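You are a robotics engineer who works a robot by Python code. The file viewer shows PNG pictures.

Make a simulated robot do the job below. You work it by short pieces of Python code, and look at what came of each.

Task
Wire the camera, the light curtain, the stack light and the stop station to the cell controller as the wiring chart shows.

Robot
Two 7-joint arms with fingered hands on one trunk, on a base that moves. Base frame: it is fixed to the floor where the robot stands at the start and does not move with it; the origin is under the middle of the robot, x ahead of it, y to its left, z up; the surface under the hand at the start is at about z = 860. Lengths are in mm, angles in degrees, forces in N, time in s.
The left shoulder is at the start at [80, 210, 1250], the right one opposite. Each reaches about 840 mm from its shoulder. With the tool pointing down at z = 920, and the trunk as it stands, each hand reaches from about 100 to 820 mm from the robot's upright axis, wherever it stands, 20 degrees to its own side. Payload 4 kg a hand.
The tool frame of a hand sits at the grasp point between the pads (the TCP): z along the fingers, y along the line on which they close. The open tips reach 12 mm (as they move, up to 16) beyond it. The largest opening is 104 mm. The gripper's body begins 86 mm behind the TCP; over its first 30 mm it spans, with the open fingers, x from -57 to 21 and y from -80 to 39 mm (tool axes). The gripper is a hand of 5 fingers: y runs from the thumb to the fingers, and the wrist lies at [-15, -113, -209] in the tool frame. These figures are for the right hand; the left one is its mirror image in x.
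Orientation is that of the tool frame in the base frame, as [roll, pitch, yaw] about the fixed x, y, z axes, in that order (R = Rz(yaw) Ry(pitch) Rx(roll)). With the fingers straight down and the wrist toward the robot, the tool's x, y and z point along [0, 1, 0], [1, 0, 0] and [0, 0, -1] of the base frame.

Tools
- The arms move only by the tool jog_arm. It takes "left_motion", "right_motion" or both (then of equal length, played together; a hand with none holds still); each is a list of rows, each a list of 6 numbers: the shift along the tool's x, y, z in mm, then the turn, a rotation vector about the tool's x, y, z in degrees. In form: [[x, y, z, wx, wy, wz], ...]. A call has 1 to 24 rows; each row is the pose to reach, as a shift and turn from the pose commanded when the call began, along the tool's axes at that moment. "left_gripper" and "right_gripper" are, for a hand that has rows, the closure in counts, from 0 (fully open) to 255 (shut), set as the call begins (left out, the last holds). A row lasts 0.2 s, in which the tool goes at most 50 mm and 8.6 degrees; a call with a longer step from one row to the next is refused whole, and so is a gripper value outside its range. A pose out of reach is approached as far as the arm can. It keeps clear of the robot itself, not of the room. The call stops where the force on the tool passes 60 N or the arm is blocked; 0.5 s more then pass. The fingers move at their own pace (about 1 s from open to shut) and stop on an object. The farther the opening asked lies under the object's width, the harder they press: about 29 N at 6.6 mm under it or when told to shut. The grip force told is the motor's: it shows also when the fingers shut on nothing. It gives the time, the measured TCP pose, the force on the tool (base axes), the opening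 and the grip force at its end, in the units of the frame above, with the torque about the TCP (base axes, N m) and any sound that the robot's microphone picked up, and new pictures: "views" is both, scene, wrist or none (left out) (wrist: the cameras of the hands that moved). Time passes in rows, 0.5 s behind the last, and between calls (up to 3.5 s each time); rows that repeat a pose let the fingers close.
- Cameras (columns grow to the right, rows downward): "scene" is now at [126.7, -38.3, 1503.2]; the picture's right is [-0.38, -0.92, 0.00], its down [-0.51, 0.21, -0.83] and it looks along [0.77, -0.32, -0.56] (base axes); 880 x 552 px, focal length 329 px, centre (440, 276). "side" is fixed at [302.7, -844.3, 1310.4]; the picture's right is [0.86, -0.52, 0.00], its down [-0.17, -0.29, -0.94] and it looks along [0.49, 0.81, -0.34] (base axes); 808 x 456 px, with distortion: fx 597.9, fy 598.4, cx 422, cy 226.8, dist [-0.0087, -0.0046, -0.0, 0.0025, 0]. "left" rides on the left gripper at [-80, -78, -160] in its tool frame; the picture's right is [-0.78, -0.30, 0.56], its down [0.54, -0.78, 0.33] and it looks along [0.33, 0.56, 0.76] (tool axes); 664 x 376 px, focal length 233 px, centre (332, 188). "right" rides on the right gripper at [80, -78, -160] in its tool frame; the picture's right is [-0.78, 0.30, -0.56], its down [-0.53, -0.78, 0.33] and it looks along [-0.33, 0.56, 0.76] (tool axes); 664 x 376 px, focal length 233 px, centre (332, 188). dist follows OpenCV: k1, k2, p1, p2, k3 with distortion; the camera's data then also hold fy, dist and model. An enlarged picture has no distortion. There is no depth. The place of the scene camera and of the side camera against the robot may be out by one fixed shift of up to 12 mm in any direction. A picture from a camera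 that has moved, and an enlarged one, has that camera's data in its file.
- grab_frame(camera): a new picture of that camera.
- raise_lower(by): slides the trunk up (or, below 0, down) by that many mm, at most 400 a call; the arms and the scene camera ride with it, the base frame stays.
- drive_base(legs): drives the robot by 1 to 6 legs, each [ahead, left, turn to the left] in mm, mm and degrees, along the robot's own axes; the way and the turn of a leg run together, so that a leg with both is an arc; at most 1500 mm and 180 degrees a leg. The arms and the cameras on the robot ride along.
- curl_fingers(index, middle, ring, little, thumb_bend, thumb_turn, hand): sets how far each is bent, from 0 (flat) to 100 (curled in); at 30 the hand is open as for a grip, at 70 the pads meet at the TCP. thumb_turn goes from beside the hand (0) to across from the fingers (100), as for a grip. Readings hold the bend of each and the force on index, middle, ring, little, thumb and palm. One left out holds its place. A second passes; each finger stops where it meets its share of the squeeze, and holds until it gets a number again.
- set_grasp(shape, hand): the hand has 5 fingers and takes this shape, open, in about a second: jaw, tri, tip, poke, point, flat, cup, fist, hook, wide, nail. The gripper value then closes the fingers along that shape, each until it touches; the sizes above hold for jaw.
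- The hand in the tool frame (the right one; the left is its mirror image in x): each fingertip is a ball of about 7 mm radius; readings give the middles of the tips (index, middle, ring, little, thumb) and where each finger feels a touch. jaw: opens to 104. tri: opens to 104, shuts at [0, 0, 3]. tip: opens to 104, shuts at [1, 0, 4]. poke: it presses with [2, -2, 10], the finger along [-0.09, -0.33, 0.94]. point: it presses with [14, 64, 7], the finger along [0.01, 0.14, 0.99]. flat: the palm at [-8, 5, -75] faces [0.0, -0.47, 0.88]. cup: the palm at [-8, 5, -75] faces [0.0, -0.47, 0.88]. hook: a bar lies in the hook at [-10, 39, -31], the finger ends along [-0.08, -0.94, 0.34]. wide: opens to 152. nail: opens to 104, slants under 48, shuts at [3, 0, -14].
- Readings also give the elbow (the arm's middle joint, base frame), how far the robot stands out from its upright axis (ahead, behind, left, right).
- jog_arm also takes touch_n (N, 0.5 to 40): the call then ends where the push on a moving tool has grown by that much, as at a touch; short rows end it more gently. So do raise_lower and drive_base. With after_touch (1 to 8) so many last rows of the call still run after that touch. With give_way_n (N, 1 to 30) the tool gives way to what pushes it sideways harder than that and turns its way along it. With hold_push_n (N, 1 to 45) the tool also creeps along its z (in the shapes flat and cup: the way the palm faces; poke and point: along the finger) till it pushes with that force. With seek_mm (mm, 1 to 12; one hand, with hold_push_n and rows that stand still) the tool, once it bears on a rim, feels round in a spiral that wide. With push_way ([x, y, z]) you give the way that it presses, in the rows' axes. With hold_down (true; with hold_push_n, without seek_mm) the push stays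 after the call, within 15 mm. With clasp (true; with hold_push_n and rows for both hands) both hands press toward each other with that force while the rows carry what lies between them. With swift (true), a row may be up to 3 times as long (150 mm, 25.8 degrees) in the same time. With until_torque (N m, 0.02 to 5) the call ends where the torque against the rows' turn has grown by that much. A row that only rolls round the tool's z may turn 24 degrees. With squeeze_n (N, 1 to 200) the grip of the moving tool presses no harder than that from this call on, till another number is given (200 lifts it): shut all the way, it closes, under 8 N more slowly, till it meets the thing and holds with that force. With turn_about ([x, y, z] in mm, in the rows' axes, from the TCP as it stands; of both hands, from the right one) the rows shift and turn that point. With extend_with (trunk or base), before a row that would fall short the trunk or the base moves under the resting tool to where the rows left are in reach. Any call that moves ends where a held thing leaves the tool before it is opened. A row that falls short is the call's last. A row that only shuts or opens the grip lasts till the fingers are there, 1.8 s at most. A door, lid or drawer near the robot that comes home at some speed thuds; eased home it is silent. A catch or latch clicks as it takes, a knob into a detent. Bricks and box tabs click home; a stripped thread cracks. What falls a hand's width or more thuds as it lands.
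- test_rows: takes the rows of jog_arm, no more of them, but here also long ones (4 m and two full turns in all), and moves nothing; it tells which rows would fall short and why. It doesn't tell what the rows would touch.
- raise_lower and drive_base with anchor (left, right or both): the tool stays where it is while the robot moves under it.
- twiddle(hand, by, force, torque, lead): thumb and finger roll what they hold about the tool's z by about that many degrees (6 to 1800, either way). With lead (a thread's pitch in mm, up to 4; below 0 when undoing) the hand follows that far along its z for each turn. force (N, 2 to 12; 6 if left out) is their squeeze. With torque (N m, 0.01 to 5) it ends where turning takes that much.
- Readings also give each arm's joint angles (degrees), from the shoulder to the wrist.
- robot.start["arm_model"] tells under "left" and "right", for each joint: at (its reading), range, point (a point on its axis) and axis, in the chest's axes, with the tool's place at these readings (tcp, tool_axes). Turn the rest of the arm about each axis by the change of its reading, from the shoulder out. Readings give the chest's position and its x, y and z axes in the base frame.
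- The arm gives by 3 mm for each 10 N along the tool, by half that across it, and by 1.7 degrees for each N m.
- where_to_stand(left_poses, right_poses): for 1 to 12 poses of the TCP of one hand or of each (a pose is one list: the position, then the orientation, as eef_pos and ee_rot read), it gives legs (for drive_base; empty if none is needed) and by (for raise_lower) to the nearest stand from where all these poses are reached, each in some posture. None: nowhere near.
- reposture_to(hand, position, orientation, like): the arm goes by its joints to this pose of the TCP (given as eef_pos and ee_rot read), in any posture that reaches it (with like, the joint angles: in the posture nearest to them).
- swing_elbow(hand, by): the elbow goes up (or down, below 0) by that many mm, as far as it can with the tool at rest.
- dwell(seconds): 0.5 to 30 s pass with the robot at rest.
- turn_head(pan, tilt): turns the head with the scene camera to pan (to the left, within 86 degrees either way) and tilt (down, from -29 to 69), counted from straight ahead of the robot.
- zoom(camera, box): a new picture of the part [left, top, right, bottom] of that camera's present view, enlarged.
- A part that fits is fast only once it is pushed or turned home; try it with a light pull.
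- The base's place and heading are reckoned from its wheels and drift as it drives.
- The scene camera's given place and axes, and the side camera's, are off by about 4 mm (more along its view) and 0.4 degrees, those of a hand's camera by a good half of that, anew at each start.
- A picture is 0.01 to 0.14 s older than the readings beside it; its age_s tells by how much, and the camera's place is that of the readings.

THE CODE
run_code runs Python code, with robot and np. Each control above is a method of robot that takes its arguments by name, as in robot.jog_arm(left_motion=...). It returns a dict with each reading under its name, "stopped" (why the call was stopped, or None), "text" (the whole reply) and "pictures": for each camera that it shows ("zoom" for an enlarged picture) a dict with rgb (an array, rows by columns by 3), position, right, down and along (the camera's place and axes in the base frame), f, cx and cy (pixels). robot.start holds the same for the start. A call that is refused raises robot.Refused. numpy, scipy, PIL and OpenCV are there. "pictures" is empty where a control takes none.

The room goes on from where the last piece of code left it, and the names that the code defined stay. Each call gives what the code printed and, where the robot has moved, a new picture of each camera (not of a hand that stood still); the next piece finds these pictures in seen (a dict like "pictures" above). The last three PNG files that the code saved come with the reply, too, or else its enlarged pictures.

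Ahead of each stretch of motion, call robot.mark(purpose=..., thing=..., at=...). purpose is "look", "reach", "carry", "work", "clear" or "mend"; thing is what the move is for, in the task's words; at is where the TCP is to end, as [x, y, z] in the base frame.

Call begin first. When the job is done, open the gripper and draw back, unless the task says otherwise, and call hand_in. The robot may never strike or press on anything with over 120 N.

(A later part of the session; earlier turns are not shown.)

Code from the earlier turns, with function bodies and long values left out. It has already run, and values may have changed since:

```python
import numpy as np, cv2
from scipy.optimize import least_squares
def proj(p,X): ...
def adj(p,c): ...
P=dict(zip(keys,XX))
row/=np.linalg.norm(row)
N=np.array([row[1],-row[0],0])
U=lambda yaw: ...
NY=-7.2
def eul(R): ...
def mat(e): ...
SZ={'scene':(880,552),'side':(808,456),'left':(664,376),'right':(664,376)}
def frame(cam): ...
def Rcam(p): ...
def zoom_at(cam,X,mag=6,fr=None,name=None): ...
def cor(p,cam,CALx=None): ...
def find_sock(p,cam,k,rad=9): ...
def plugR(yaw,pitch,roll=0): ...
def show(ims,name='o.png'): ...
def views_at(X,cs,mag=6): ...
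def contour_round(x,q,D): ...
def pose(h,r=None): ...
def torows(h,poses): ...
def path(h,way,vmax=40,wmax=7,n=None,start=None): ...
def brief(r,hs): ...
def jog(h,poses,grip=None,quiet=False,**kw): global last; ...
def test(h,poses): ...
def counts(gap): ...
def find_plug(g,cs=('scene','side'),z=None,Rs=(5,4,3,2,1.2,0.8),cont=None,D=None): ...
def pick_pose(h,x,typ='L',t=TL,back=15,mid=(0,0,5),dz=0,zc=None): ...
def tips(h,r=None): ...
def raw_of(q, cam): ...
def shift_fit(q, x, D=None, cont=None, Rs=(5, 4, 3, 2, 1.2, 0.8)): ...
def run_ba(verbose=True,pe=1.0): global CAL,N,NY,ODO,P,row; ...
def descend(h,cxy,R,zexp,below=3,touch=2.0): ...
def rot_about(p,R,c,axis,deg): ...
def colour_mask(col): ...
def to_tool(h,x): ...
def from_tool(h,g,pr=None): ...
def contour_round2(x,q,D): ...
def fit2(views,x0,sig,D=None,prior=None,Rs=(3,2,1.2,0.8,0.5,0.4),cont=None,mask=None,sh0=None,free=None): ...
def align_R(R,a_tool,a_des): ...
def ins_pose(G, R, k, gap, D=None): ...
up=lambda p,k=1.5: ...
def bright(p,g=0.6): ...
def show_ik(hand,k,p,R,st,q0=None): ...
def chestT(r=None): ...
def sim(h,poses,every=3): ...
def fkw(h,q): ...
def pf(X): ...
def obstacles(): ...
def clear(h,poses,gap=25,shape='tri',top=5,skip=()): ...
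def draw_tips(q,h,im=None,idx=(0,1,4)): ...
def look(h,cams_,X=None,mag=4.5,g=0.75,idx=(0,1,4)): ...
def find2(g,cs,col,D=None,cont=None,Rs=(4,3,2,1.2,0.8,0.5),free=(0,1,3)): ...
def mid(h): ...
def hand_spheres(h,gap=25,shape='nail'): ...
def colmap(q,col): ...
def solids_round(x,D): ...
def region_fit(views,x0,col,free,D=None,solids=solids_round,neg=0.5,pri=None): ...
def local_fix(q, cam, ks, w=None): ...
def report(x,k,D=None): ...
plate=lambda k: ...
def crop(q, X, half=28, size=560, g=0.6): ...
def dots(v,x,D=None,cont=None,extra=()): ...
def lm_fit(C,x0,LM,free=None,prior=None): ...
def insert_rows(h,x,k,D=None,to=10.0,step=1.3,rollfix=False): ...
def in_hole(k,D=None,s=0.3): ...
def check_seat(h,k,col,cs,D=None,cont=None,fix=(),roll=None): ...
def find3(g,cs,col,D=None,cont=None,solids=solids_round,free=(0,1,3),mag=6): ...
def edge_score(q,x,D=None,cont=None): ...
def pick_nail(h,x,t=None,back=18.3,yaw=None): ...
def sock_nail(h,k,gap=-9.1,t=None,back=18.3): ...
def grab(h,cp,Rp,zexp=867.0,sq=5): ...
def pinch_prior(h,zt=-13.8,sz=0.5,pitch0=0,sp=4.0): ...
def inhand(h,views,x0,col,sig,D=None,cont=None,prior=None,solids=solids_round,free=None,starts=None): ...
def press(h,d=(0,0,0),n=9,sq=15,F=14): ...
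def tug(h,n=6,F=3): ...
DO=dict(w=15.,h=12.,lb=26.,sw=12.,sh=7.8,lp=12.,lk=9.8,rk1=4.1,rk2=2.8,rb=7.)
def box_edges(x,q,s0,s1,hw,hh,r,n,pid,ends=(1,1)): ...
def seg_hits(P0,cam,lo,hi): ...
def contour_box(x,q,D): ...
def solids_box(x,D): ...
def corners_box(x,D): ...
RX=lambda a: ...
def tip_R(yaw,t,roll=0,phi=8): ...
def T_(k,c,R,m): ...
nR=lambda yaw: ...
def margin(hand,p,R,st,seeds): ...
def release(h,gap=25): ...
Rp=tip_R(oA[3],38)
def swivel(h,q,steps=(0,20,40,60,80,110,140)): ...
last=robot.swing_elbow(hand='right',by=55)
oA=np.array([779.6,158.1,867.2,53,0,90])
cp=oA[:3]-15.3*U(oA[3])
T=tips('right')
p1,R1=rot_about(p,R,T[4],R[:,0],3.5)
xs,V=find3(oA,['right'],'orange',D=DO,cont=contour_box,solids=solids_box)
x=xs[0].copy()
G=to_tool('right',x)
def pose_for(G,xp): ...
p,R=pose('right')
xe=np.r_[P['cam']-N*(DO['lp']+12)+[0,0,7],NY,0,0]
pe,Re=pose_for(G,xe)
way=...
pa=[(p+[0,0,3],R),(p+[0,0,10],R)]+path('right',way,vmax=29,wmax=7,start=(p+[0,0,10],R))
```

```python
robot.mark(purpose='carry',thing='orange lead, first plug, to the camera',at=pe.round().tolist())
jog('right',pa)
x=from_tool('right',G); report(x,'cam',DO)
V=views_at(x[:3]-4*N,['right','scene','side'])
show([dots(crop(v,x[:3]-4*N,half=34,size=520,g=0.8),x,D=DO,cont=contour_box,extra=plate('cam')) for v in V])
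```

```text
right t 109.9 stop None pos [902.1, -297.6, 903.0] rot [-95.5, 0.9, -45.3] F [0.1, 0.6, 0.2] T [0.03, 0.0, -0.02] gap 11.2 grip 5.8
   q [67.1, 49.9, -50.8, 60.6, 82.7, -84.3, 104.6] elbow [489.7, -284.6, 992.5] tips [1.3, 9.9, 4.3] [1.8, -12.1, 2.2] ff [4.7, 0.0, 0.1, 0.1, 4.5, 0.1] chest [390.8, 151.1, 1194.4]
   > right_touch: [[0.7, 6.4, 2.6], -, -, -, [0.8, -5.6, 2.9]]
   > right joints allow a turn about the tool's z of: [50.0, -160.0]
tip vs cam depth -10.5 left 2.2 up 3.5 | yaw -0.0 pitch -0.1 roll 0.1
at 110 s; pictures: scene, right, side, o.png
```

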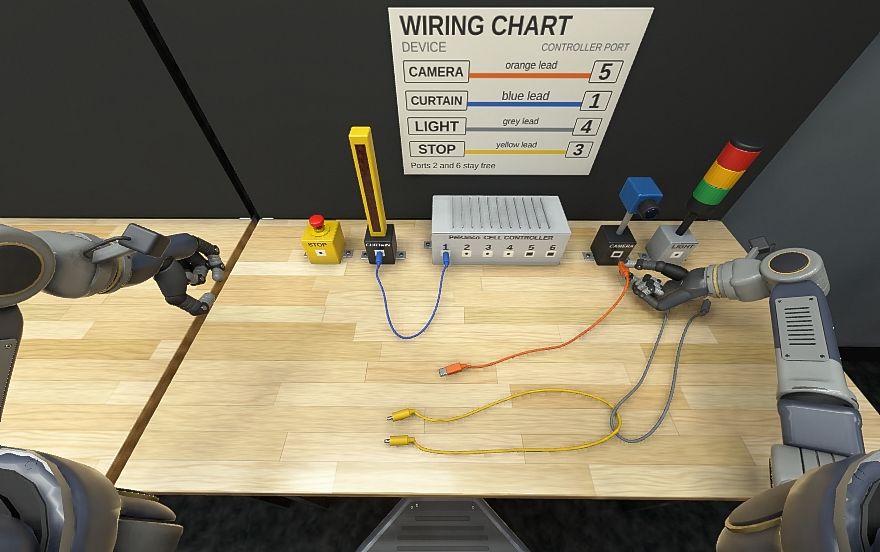

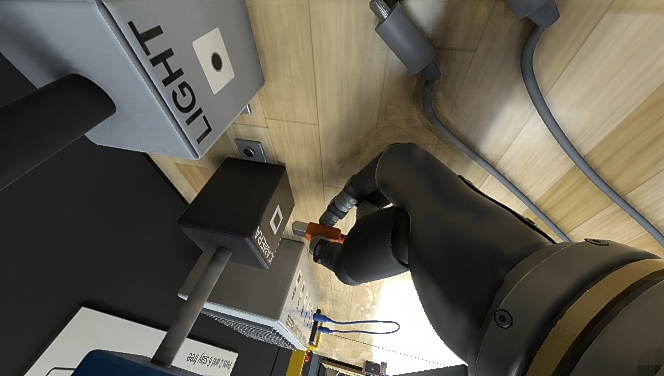

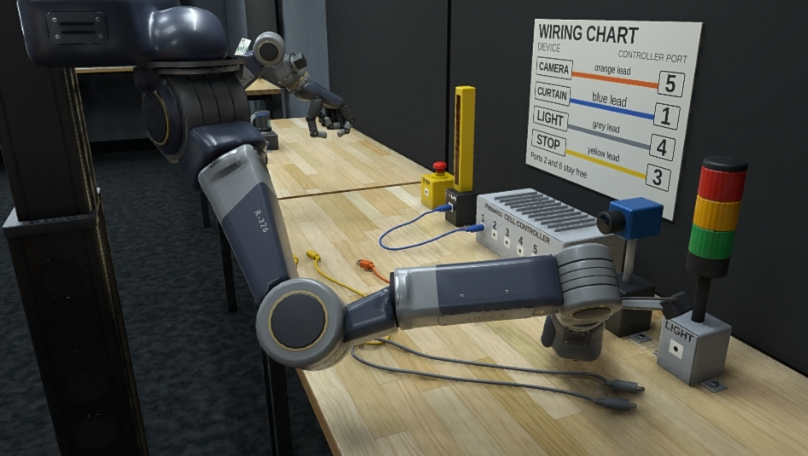

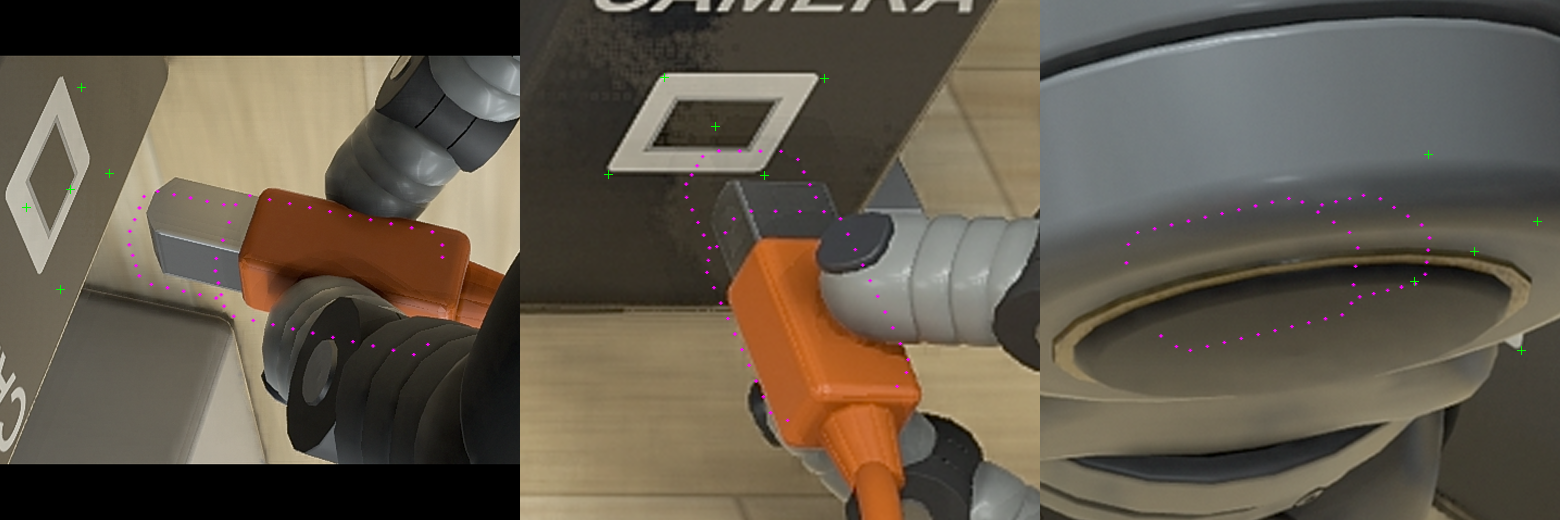

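```python
MOUNT={}
for h,sx in(('left',-1),('right',1)):
    f0=robot.start['pictures'][h]; R0=mat(robot.start[h+'_ee_rot']); p0=np.array(robot.start[h+'_eef_pos'])
    print(h,'start mount',np.round(R0.T@(f0['position']-p0),2),np.round((R0.T@Rcam(f0)).T,3).tolist())
    f=frame(h); p,R=pose(h); print('   now',np.round(R.T@(f['position']-p),2),np.round((R.T@Rcam(f)).T,3).tolist(),f['age_s'])
print(seen['right']['position'],V[0]['position'],frame('right')['position'])
```

```text
left start mount [ -78.78  -77.4  -159.06] [[-0.775, -0.296, 0.559], [0.535, -0.778, 0.33], [0.337, 0.554, 0.761]]
   now [ -80.53  -79.2  -158.49] [[-0.777, -0.294, 0.557], [0.534, -0.777, 0.334], [0.334, 0.557, 0.761]] 0.049
right start mount [  80.26  -78.42 -160.96] [[-0.775, 0.296, -0.558], [-0.536, -0.776, 0.332], [-0.334, 0.556, 0.761]]
   now [  79.6   -78.33 -161.63] [[-0.776, 0.296, -0.557], [-0.535, -0.777, 0.332], [-0.334, 0.556, 0.761]] 0.047
[ 850.1 -463.1  995.2] [ 849.76611481 -461.58751013  993.81811081] [ 850.1 -463.1  995.2]
at 110 s; pictures: none, as the robot has not moved
```

```python
def anchor(q,cam,ks,rad=7):
    fr=frame(cam); ob=[]
    for k in ks:
        u,v=proj(cor(fr,cam),P[k]); W,H=SZ[cam]
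        if not(4<u<W-4 and 4<v<H-4): continue
        p=zoom_at(cam,P[k],6 if np.linalg.norm(P[k]-fr['position'])>150 else 3,fr); f=find_sock(p,cam,k,rad)
        if f is not None: ob.append((k,cor(p,cam),f[:2]))
    def res(c):
        r=[]
        for i,(k,qq,f) in enumerate(ob):
            z=(P[k]-qq['position'])@qq['along']; r+=list((proj(adj(qq,c),P[k])-f)*z/qq['f']/(0.1 if k==ks[0] else 0.35))
        return np.r_[r,c[:3]/2,c[3:]/0.3]
    s=least_squares(res,np.zeros(6)); print('anchor',cam,[o[0] for o in ob],np.round(s.x,2),np.round(s.fun[:2*len(ob)],1))
    return adj({a:b for a,b in q.items() if a!='_f'},s.x)
Va=[anchor(V[0],'right',['cam','light','p6','p5']),anchor(V[1],'scene',['cam','light','p6'])]
C=[crop(v,x[:3]-4*N,half=34,size=680,g=0.8) for v in Va]
x1=region_fit(Va,x,'orange',[0,1,2,3,4,5],D=DO,solids=solids_box,neg=0.3); report(x1,'cam',DO)
x2,Vs=inhand('right',Va,x1,'orange',[0.15,0.15],D=DO,cont=contour_box); report(x2,'cam',DO)
hole=lambda k:[P[k]+a*6.5*row+[0,0,b*4.55] for a in(-1,1) for b in(-1,1)]
show([dots(crop(v,x[:3]-4*N,half=34,size=680,g=0.8),x2,D=DO,cont=contour_box,extra=hole('cam')+corners_box(x2,DO)) for v in Vs])
```

```text
anchor right ['cam', 'light', 'p6', 'p5'] [-2.31  2.65  0.48 -0.04  0.09 -0.16] [ 0.1  0.2  0.1 -0.2 -0.2  0.  -0.2 -0.4]
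anchor scene ['cam', 'light', 'p6'] [ 0.01 -0.24 -0.03  0.02 -0.   -0.03] [ 0.1 -0.1 -0.2  0.1 -0.1  0.1]
tip vs cam depth -15.8 left 1.2 up 3.2 | yaw -1.3 pitch -0.2 roll -8.5
fit [ 915.6 -293.9  904.   -10.9   -0.8    0.7] score 8.93 shift [[-0.01, 0.01], [0.03, 0.01]] sd [0.13 0.15 0.14 0.28 0.21 0.69]
tip vs cam depth -16.1 left 0.1 up 3.6 | yaw -3.6 pitch -0.8 roll 0.7
at 110 s; pictures: o.png
```

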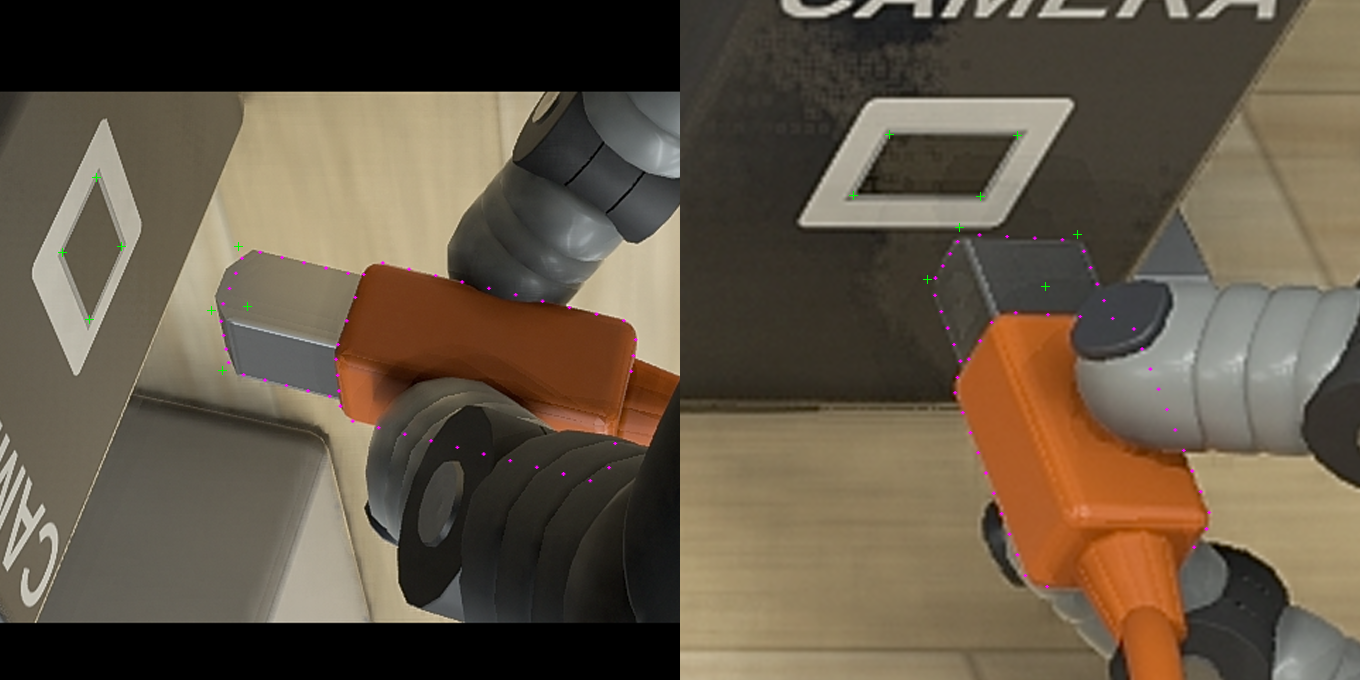

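```python
def approach(h,x,k,D,gap=3.5,extra=(0,0,0),touch=None,roll=True):
    G=to_tool(h,x); p,R=pose(h)
    Ri=(plugR(NY,0,round(x[5]/180)*180)@G[1].T) if (roll and len(x)>5) else align_R(R,G[1][:,0],N)
    pe=ins_pose(G,Ri,k,gap,D)+np.array(extra,float)
    ps=path(h,[(pe,Ri)],vmax=4,wmax=2)
    jog(h,ps,**({'touch_n':touch} if touch else {})); return G
def measure_box(h,x,k,cs,anch,half=34):
    V=views_at(x[:3]-4*N,cs); Va=[anchor(v,c,anch) for v,c in zip(V,cs)]
    x2,Vs=inhand(h,Va,x,'orange',[0.15]*len(cs),D=DO,cont=contour_box); report(x2,k,DO)
    show([dots(crop(v,x2[:3]-4*N,half=half,size=640,g=0.8),x2,D=DO,cont=contour_box,extra=hole(k)) for v in Vs]); return x2,Vs
robot.mark(purpose='work',thing='orange lead into the camera',at=(pose('right')[0]+30*N).round().tolist())
G=approach('right',x2,'cam',DO,touch=3)
x=from_tool('right',G); report(x,'cam',DO)
x2,Vs=measure_box('right',x,'cam',['right','scene'],['cam','light','p6','p5'])
```

```text
right t 111.7 stop None pos [913.2, -300.2, 899.1] rot [-95.8, -0.2, -42.0] F [0.4, 0.0, 0.0] T [0.0, 0.02, 0.01] gap 11.2 grip 5.8
   q [63.1, 52.8, -49.9, 53.5, 84.2, -84.5, 98.9] elbow [509.4, -290.6, 1002.9] tips [1.3, 9.9, 4.3] [1.8, -12.1, 2.2] ff [4.7, 0.0, 0.0, 0.0, 4.5, 0.0] chest [390.9, 151.1, 1194.4]
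   > right_touch: [[1.1, 5.5, 3.0], -, -, -, [1.9, -6.6, 2.9]]
   > right joints allow a turn about the tool's z of: [40.0, -140.0]
tip vs cam depth -5.1 left 0.4 up -0.1 | yaw -0.3 pitch -0.1 roll -0.2
anchor right ['light', 'p6', 'p5'] [-1.05  2.81 -0.08  0.11  0.04 -0.2 ] [ 0.3  0.2 -0.1  0.4 -0.1 -0.4]
anchor scene ['light', 'p6', 'p5'] [ 0.04 -0.14 -0.07  0.02 -0.   -0.03] [-0.   0.  -0.  -0.1  0.1  0.1]
fit [ 928.5 -296.2  899.1   -8.3    0.1   -0.1] score 9.39 shift [[0.02, -0.01], [0.02, -0.03]] sd [0.13 0.15 0.14 0.24 0.21 0.73]
tip vs cam depth -3.0 left 0.0 up -1.1 | yaw -0.9 pitch 0.1 roll -0.1
at 112 s; pictures: scene, right, side, o.png
```

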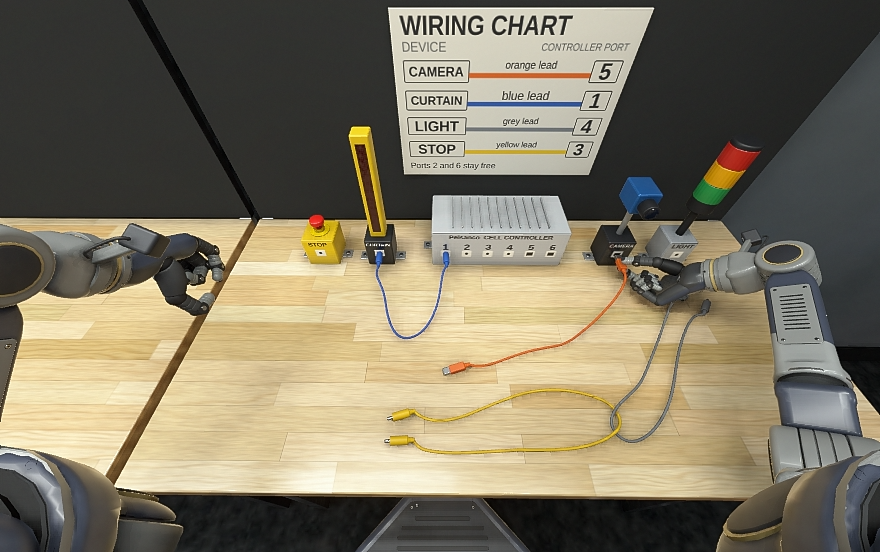

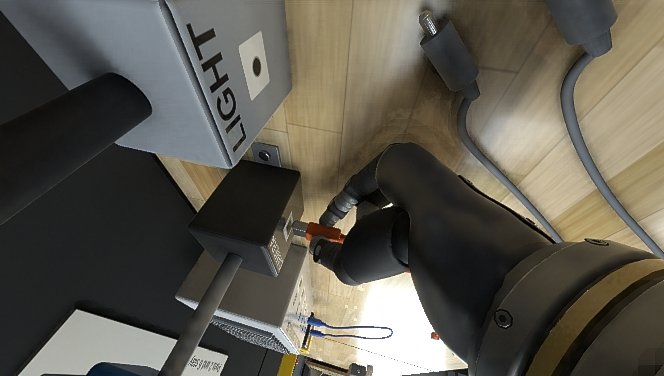

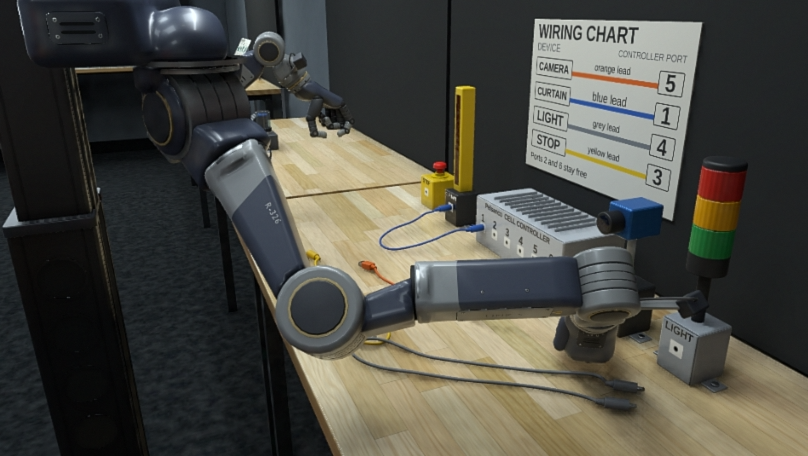

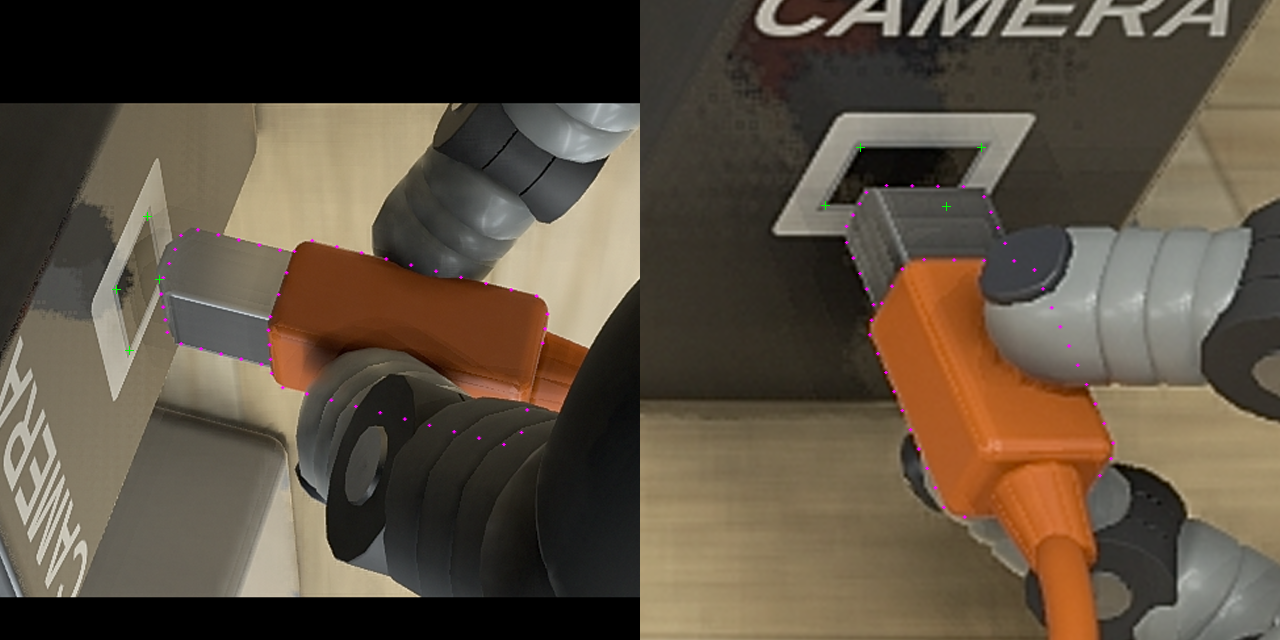

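```python
def slide_in(h,x,k,D,to,step=1.3,touch=4,extra=(0,0,0)):
    G=to_tool(h,x); p,R=pose(h)
    Ri=(plugR(NY,0,round(x[5]/180)*180)@G[1].T) if len(x)>5 else align_R(R,G[1][:,0],N)
    d0=(x[:3]+D['lp']*plugR(*x[3:])[:,0]-P[k])@N
    ps=[(ins_pose(G,Ri,k,-d,D)+np.array(extra,float),Ri) for d in [d0+0.3]+list(np.arange(d0+1,to+0.01,step))]
    jog(h,ps,touch_n=touch); return G
G=slide_in('right',x2,'cam',DO,13.5)
x=from_tool('right',G); report(x,'cam',DO)
x2,Vs=measure_box('right',x,'cam',['right','scene'],['light','p6','p5'])
```

```text
right t 114.3 stop stopped in row 11 (right hand): the force on the tool changed by as much as was asked; the commanded pose now lies on the row's line, as far along as the tool got pos [919.9, -302.2, 899.5] rot [-95.4, 0.1, -40.9] F [-1.3, -0.6, -0.6] T [0.01, 0.0, -0.03] gap 11.1 grip 5.6
   q [60.8, 54.5, -49.0, 49.5, 85.2, -85.0, 97.0] elbow [518.7, -291.3, 1007.1] tips [1.3, 9.9, 4.3] [0.1, -12.5, 1.8] ff [5.0, 0.0, 0.0, 0.0, 4.4, 0.0] chest [390.6, 151.0, 1194.4]
   > right_touch: [[1.4, 6.1, 2.8], -, -, -, [0.7, -5.4, 3.1]]
   > right joints allow a turn about the tool's z of: [30.0, -140.0]
   > stopped in row 11 (right hand): the force on the tool changed by as much as was asked; the commanded pose now lies on the row's line, as far along as the tool got
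tip vs cam depth 3.8 left -0.6 up -0.7 | yaw 0.2 pitch 0.0 roll 0.4
anchor right ['light', 'p6', 'p5'] [-1.27  2.24  0.3   0.05  0.04 -0.13] [ 0.1  0.  -0.2  0.6  0.1 -0.6]
anchor scene ['light', 'p6', 'p5'] [ 0.08 -0.24 -0.1   0.02 -0.   -0.03] [-0.   0.   0.1 -0.   0.   0. ]
fit [ 934.8 -297.5  899.9   -6.7    0.3   -0.2] score 8.86 shift [[0.1, -0.04], [0.01, -0.12]] sd [0.13 0.16 0.14 0.26 0.22 0.72]
tip vs cam depth 3.4 left -0.1 up -0.2 | yaw 0.7 pitch 0.3 roll -0.2
at 114 s; pictures: scene, right, side, o.png
```

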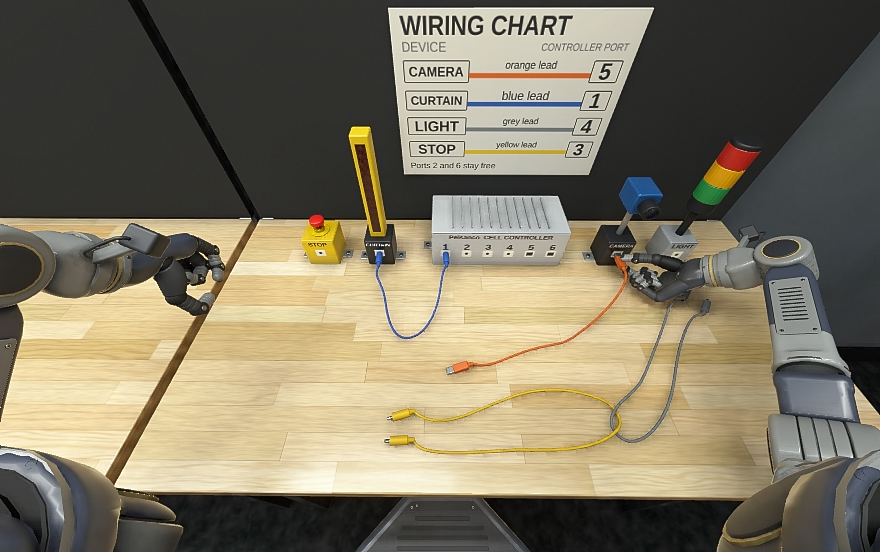

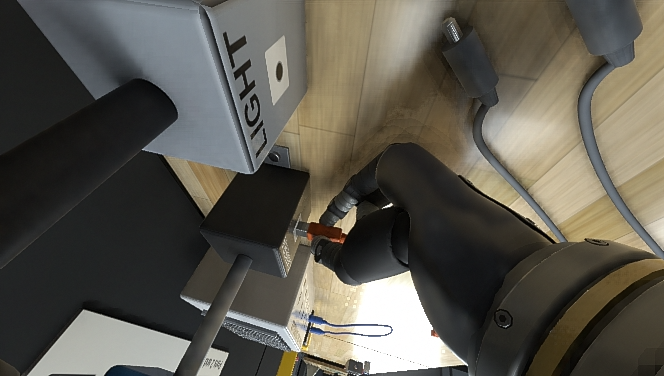

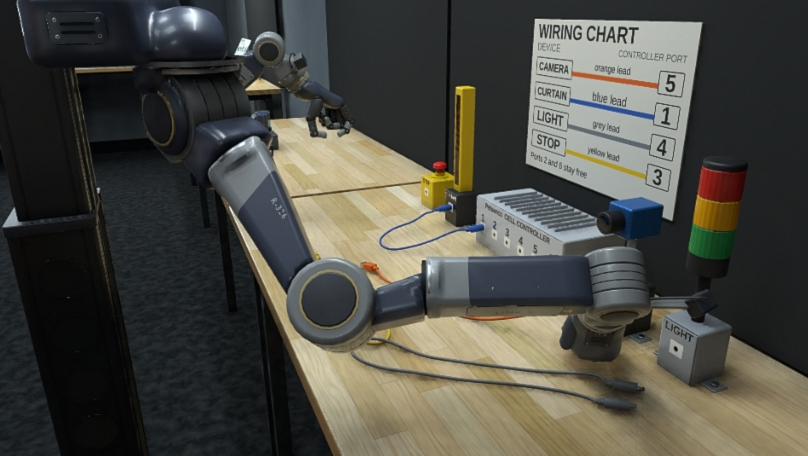

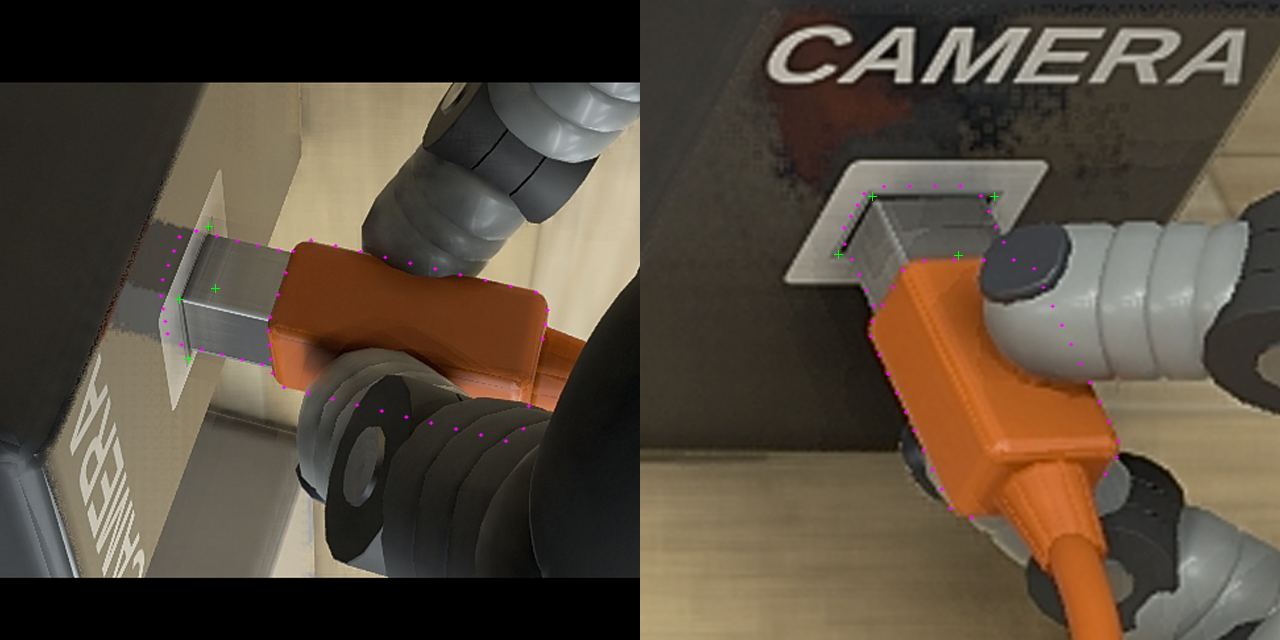

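```python
p,R=pose('right')
jog('right',[(p-1.6*row*min(1,(i+1)/4),R) for i in range(8)],grip=255,squeeze_n=12,hold_push_n=13,push_way=[float(v) for v in R.T@N])
x=from_tool('right',G); report(x,'cam',DO)
x0=x2.copy(); x0[:3]+=max(0,min(9.5,(x[:3]-x2[:3])@N-3.5))*N
x2,Vs=measure_box('right',x0,'cam',['right','scene'],['light','p6','p5'])
```

```text
right t 116.1 stop None pos [925.7, -305.8, 899.6] rot [-95.3, 0.3, -40.8] F [-11.7, -0.1, 0.6] T [0.05, 0.0, 0.04] gap 10.6 grip 12.3
   q [58.9, 55.9, -48.4, 46.1, 85.6, -84.9, 95.8] elbow [526.3, -295.6, 1016.2] tips [1.3, 9.9, 2.9] [-2.0, -11.7, 2.2] ff [10.6, 0.1, 0.0, 0.0, 11.8, 0.0] chest [389.3, 151.3, 1192.7]
   > left_mean force: [0.0, 0.05, -0.1]
   > right_mean force: [-9.04, 0.43, 0.07]
   > right_touch: [[1.1, 7.7, 3.7], -, -, -, [-1.0, -5.3, 3.0]]
   > right joints allow a turn about the tool's z of: [30.0, -140.0]
tip vs cam depth 10.0 left -3.3 up -0.6 | yaw 0.3 pitch -0.1 roll 0.5
anchor right ['light', 'p6', 'p5'] [-2.78  1.66 -0.73 -0.05  0.12 -0.13] [ 0.1  0.  -0.3  0.8  0.1 -0.7]
anchor scene ['p6', 'p5'] [-0.04 -0.07 -0.03 -0.01  0.01 -0.02] [-0.  0.  0. -0.]
fit [ 938.  -299.   899.6   -0.6    2.9    1.2] score 8.45 shift [[-0.05, 0.03], [0.02, 0.06]] sd [0.13 0.17 0.14 0.34 0.26 0.93]
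tip vs cam depth 6.6 left 0.3 up -0.0 | yaw 6.8 pitch 2.9 roll 1.2
at 116 s; pictures: scene, right, side, o.png
```

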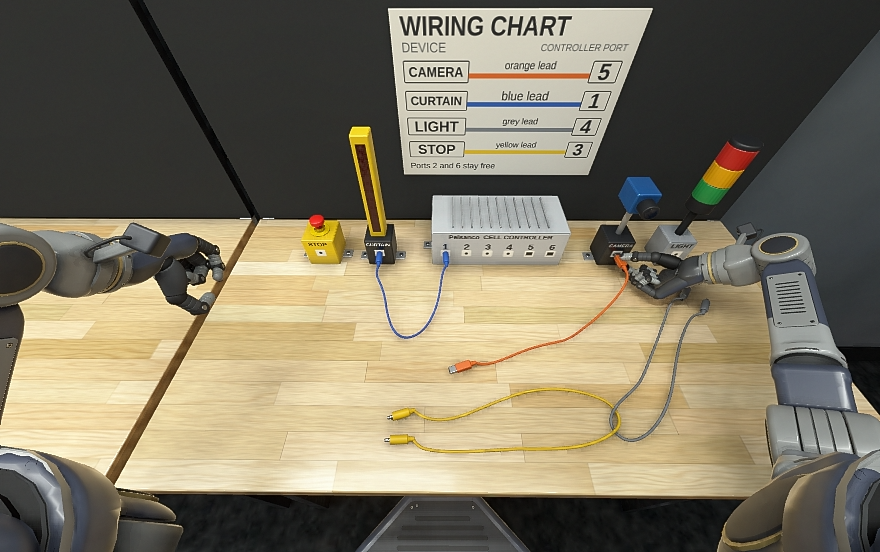

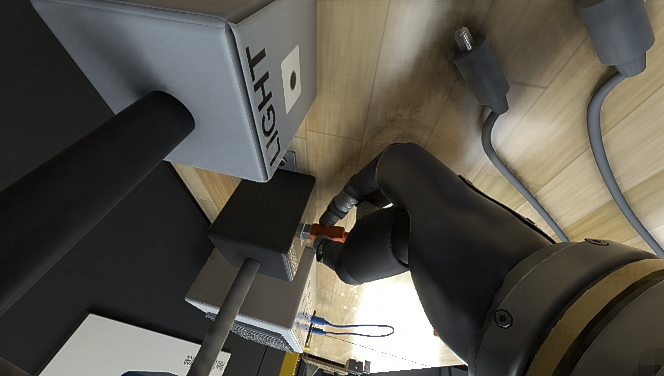

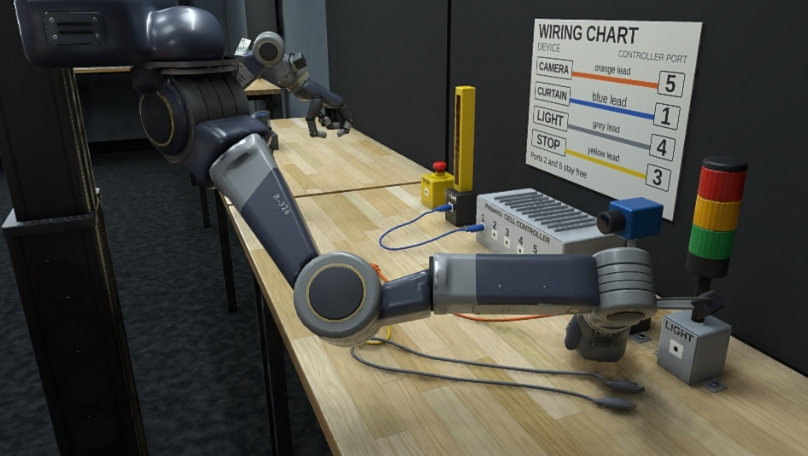

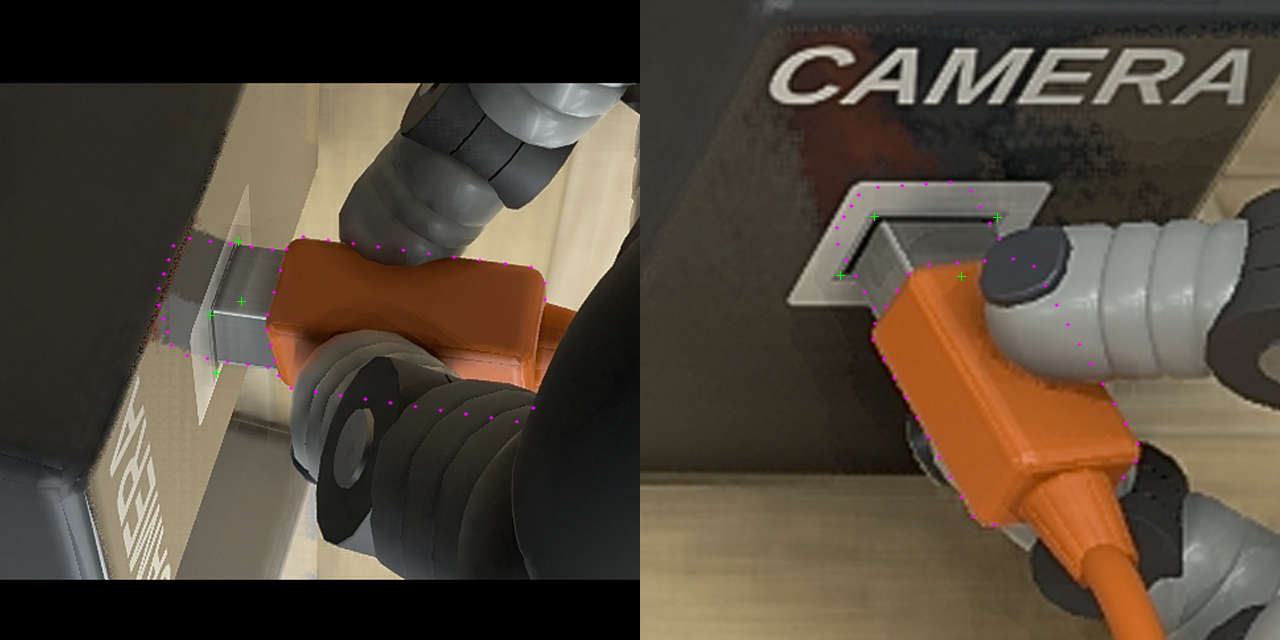

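```python
press('right',2.7*row+[0,0,0.9],n=8,sq=15,F=14)
x=from_tool('right',G); report(x,'cam',DO)
x0=np.r_[P['cam']-2*N,NY,0,0]
V=views_at(x0[:3]-4*N,['right','scene']); Va=[anchor(v,c,['light','p6','p5']) for v,c in zip(V,['right','scene'])]
xf=np.r_[P['cam'],NY,0,0]
show([dots(crop(v,xf[:3]-8*N,half=34,size=640,g=0.8),xf,D=DO,cont=contour_box,extra=hole('cam')) for v in Va])
```

```text
right t 118.0 stop None pos [931.2, -304.9, 901.0] rot [-95.3, 0.3, -41.0] F [-9.5, -1.0, 0.7] T [-0.01, -0.02, -0.02] gap 9.9 grip 15.8
   q [58.4, 56.0, -48.2, 46.1, 85.5, -84.6, 96.1] elbow [531.0, -294.6, 1014.0] tips [1.3, 9.9, 2.9] [-0.6, -11.1, 1.8] ff [15.0, 0.1, 0.0, 0.0, 15.1, 0.0] chest [389.7, 150.9, 1192.7]
   > left_mean force: [0.03, -0.2, 0.01]
   > right_mean force: [-11.53, -0.9, 0.16]
   > right_touch: [[1.4, 5.7, 3.2], -, -, -, [-1.5, -5.4, 2.8]]
   > right joints allow a turn about the tool's z of: [30.0, -140.0]
tip vs cam depth 15.3 left -1.8 up 0.8 | yaw 0.1 pitch -0.1 roll 0.5
anchor right ['light', 'p6', 'p5'] [-2.79  1.81  0.05  0.05  0.1  -0.18] [ 0.1  0.  -0.3  0.9  0.1 -0.8]
anchor scene ['p6', 'p5'] [-0.02 -0.07 -0.02 -0.    0.01 -0.02] [-0.  0.  0. -0.]
at 118 s; pictures: scene, right, side, o.png
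```

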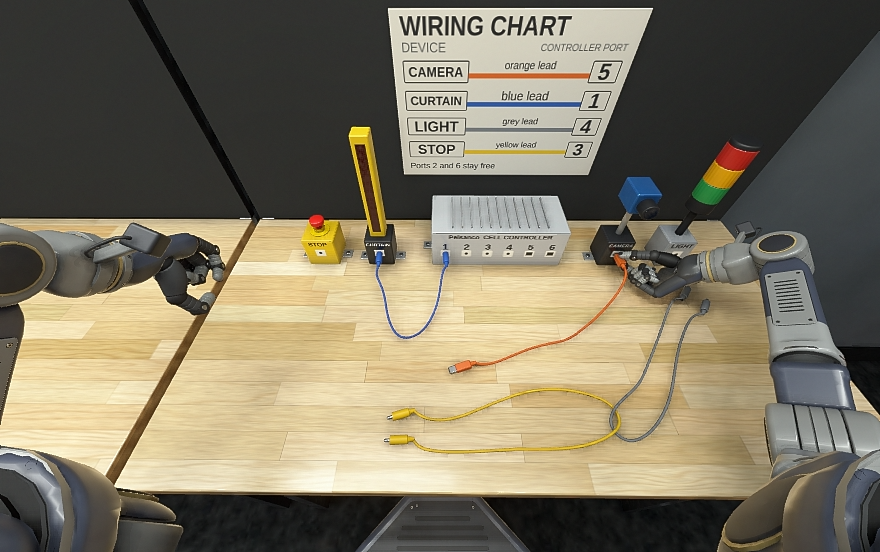

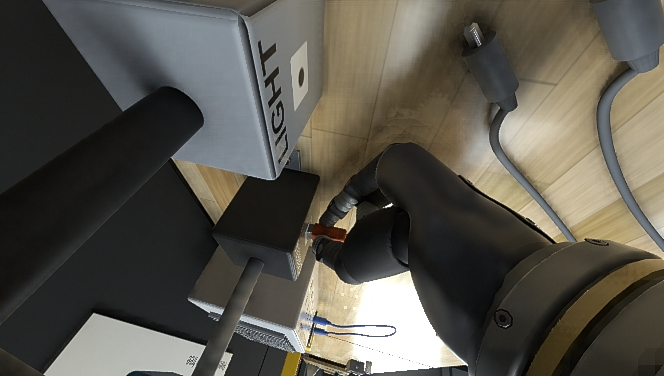

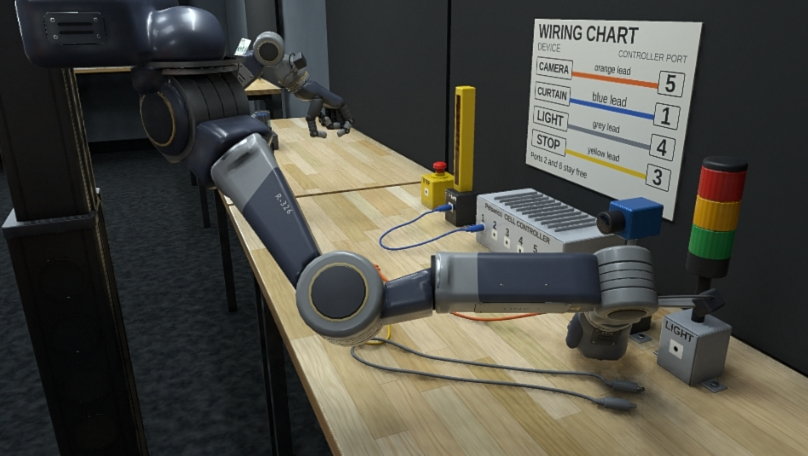

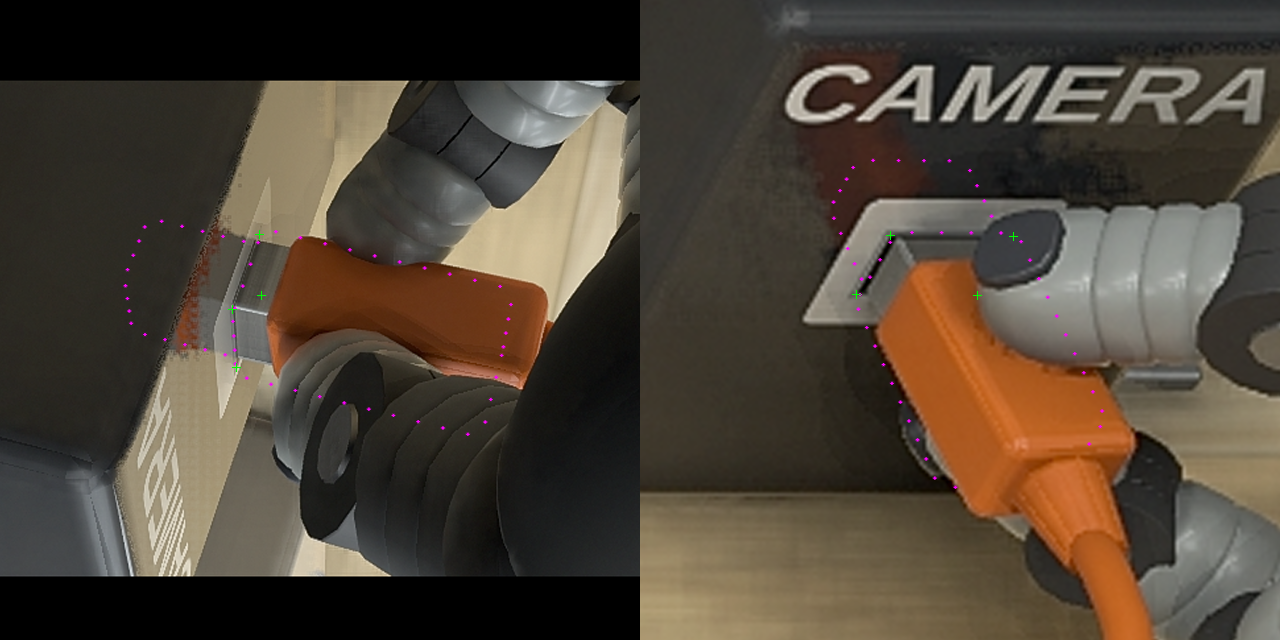

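```python
x2,Vs=measure_box('right',np.r_[P['cam']-4*N,NY+1,0,0],'cam',['right','scene'],['light','p6','p5'])
C=[crop(v,x2[:3]-4*N,half=34,size=640,g=0.8) for v in Vs]
print(pf(tips('right')[[0,4]]),pf(P['cam']))
```

```text
anchor right ['light', 'p6', 'p5'] [-2.8   1.8   0.07  0.05  0.1  -0.18] [ 0.1  0.  -0.3  0.9  0.1 -0.8]
anchor scene ['p6', 'p5'] [-0.02 -0.08 -0.02 -0.    0.01 -0.02] [-0.  0.  0. -0.]
fit [ 940.2 -298.8  900.2   -4.7   -0.2    2.2] score 8.15 shift [[0.07, -0.04], [-0.02, -0.08]] sd [0.13 0.17 0.15 0.31 0.25 0.92]
tip vs cam depth 8.9 left -0.2 up -0.1 | yaw 2.7 pitch -0.2 roll 2.2
[[  -9.97881681 -290.04048786   30.76778283]
 [ -11.00137898 -288.34594747   51.78926944]] [  -0.0105282  -282.96480036   40.15094664]
at 118 s; pictures: o.png
```

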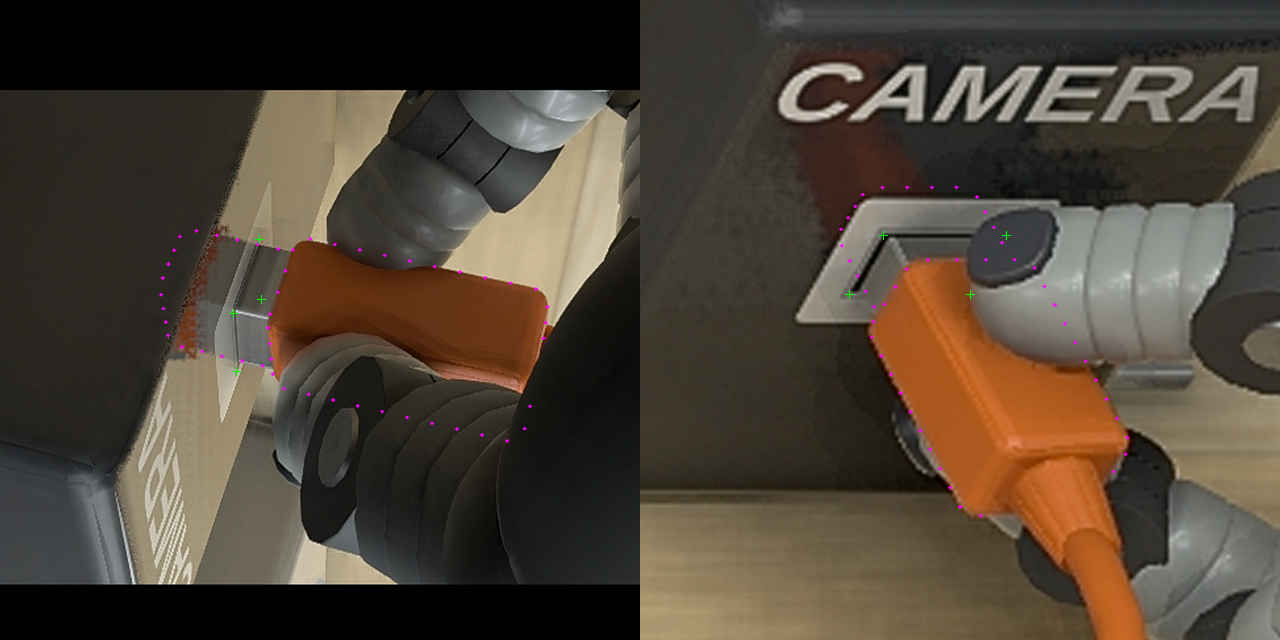

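```python
p,R=pose('right'); d=-12.5*N+2.8*row
jog('right',[(p+d*f,R) for f in(0.25,0.6,0.9,1.0)],grip=counts(17.5))
p,R=pose('right')
jog('right',[(p,R)]*2,grip=255,squeeze_n=16)
x2,Vs=measure_box('right',x2,'cam',['right','scene'],['light','p6','p5'])
```

```text
right t 119.3 stop None pos [922.7, -298.4, 900.3] rot [-95.4, 0.1, -41.1] F [0.0, 0.9, 0.0] T [0.02, -0.02, -0.01] gap 18.1 grip 0.0
   q [60.6, 53.9, -48.6, 50.4, 84.5, -84.9, 97.7] elbow [518.4, -290.9, 1006.7] tips [1.3, 15.6, 3.6] [-1.4, -15.2, 2.3] ff [0.1, 0.1, 0.0, 0.1, 0.0, 0.1] chest [391.1, 150.9, 1192.9]
   > right joints allow a turn about the tool's z of: [30.0, -140.0]
right t 120.8 stop None pos [922.5, -298.3, 900.5] rot [-95.4, 0.1, -41.0] F [-0.9, 0.3, -0.5] T [-0.02, 0.02, -0.03] gap 10.7 grip 16.0
   q [60.6, 53.9, -48.6, 50.4, 84.5, -84.9, 97.7] elbow [518.4, -290.9, 1006.7] tips [0.7, 10.1, 3.0] [-0.3, -10.8, 1.8] ff [14.2, 0.1, 0.1, 0.0, 13.8, 0.0] chest [391.0, 151.0, 1193.0]
   > left_mean force: [0.12, -0.03, -0.14]
   > right_mean force: [-0.03, 0.01, 0.02]
   > right_touch: [[1.3, 5.6, 2.5], -, -, -, [0.0, -6.3, 2.0]]
   > right joints allow a turn about the tool's z of: [30.0, -140.0]
anchor right ['light', 'p6', 'p5'] [-1.95  1.5  -0.43 -0.01  0.08 -0.07] [ 0.1  0.  -0.2  0.6  0.1 -0.6]
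anchor scene ['light', 'p6', 'p5'] [ 0.03 -0.16 -0.06  0.02 -0.   -0.03] [-0.   0.   0.  -0.1  0.   0. ]
fit [ 940.2 -298.2  900.2   -7.7   -0.7    1.2] score 8.79 shift [[0.07, -0.04], [-0.01, -0.08]] sd [0.13 0.16 0.14 0.27 0.22 0.72]
tip vs cam depth 8.9 left -0.3 up -0.2 | yaw -0.3 pitch -0.7 roll 1.2
at 121 s; pictures: scene, right, side, o.png
```

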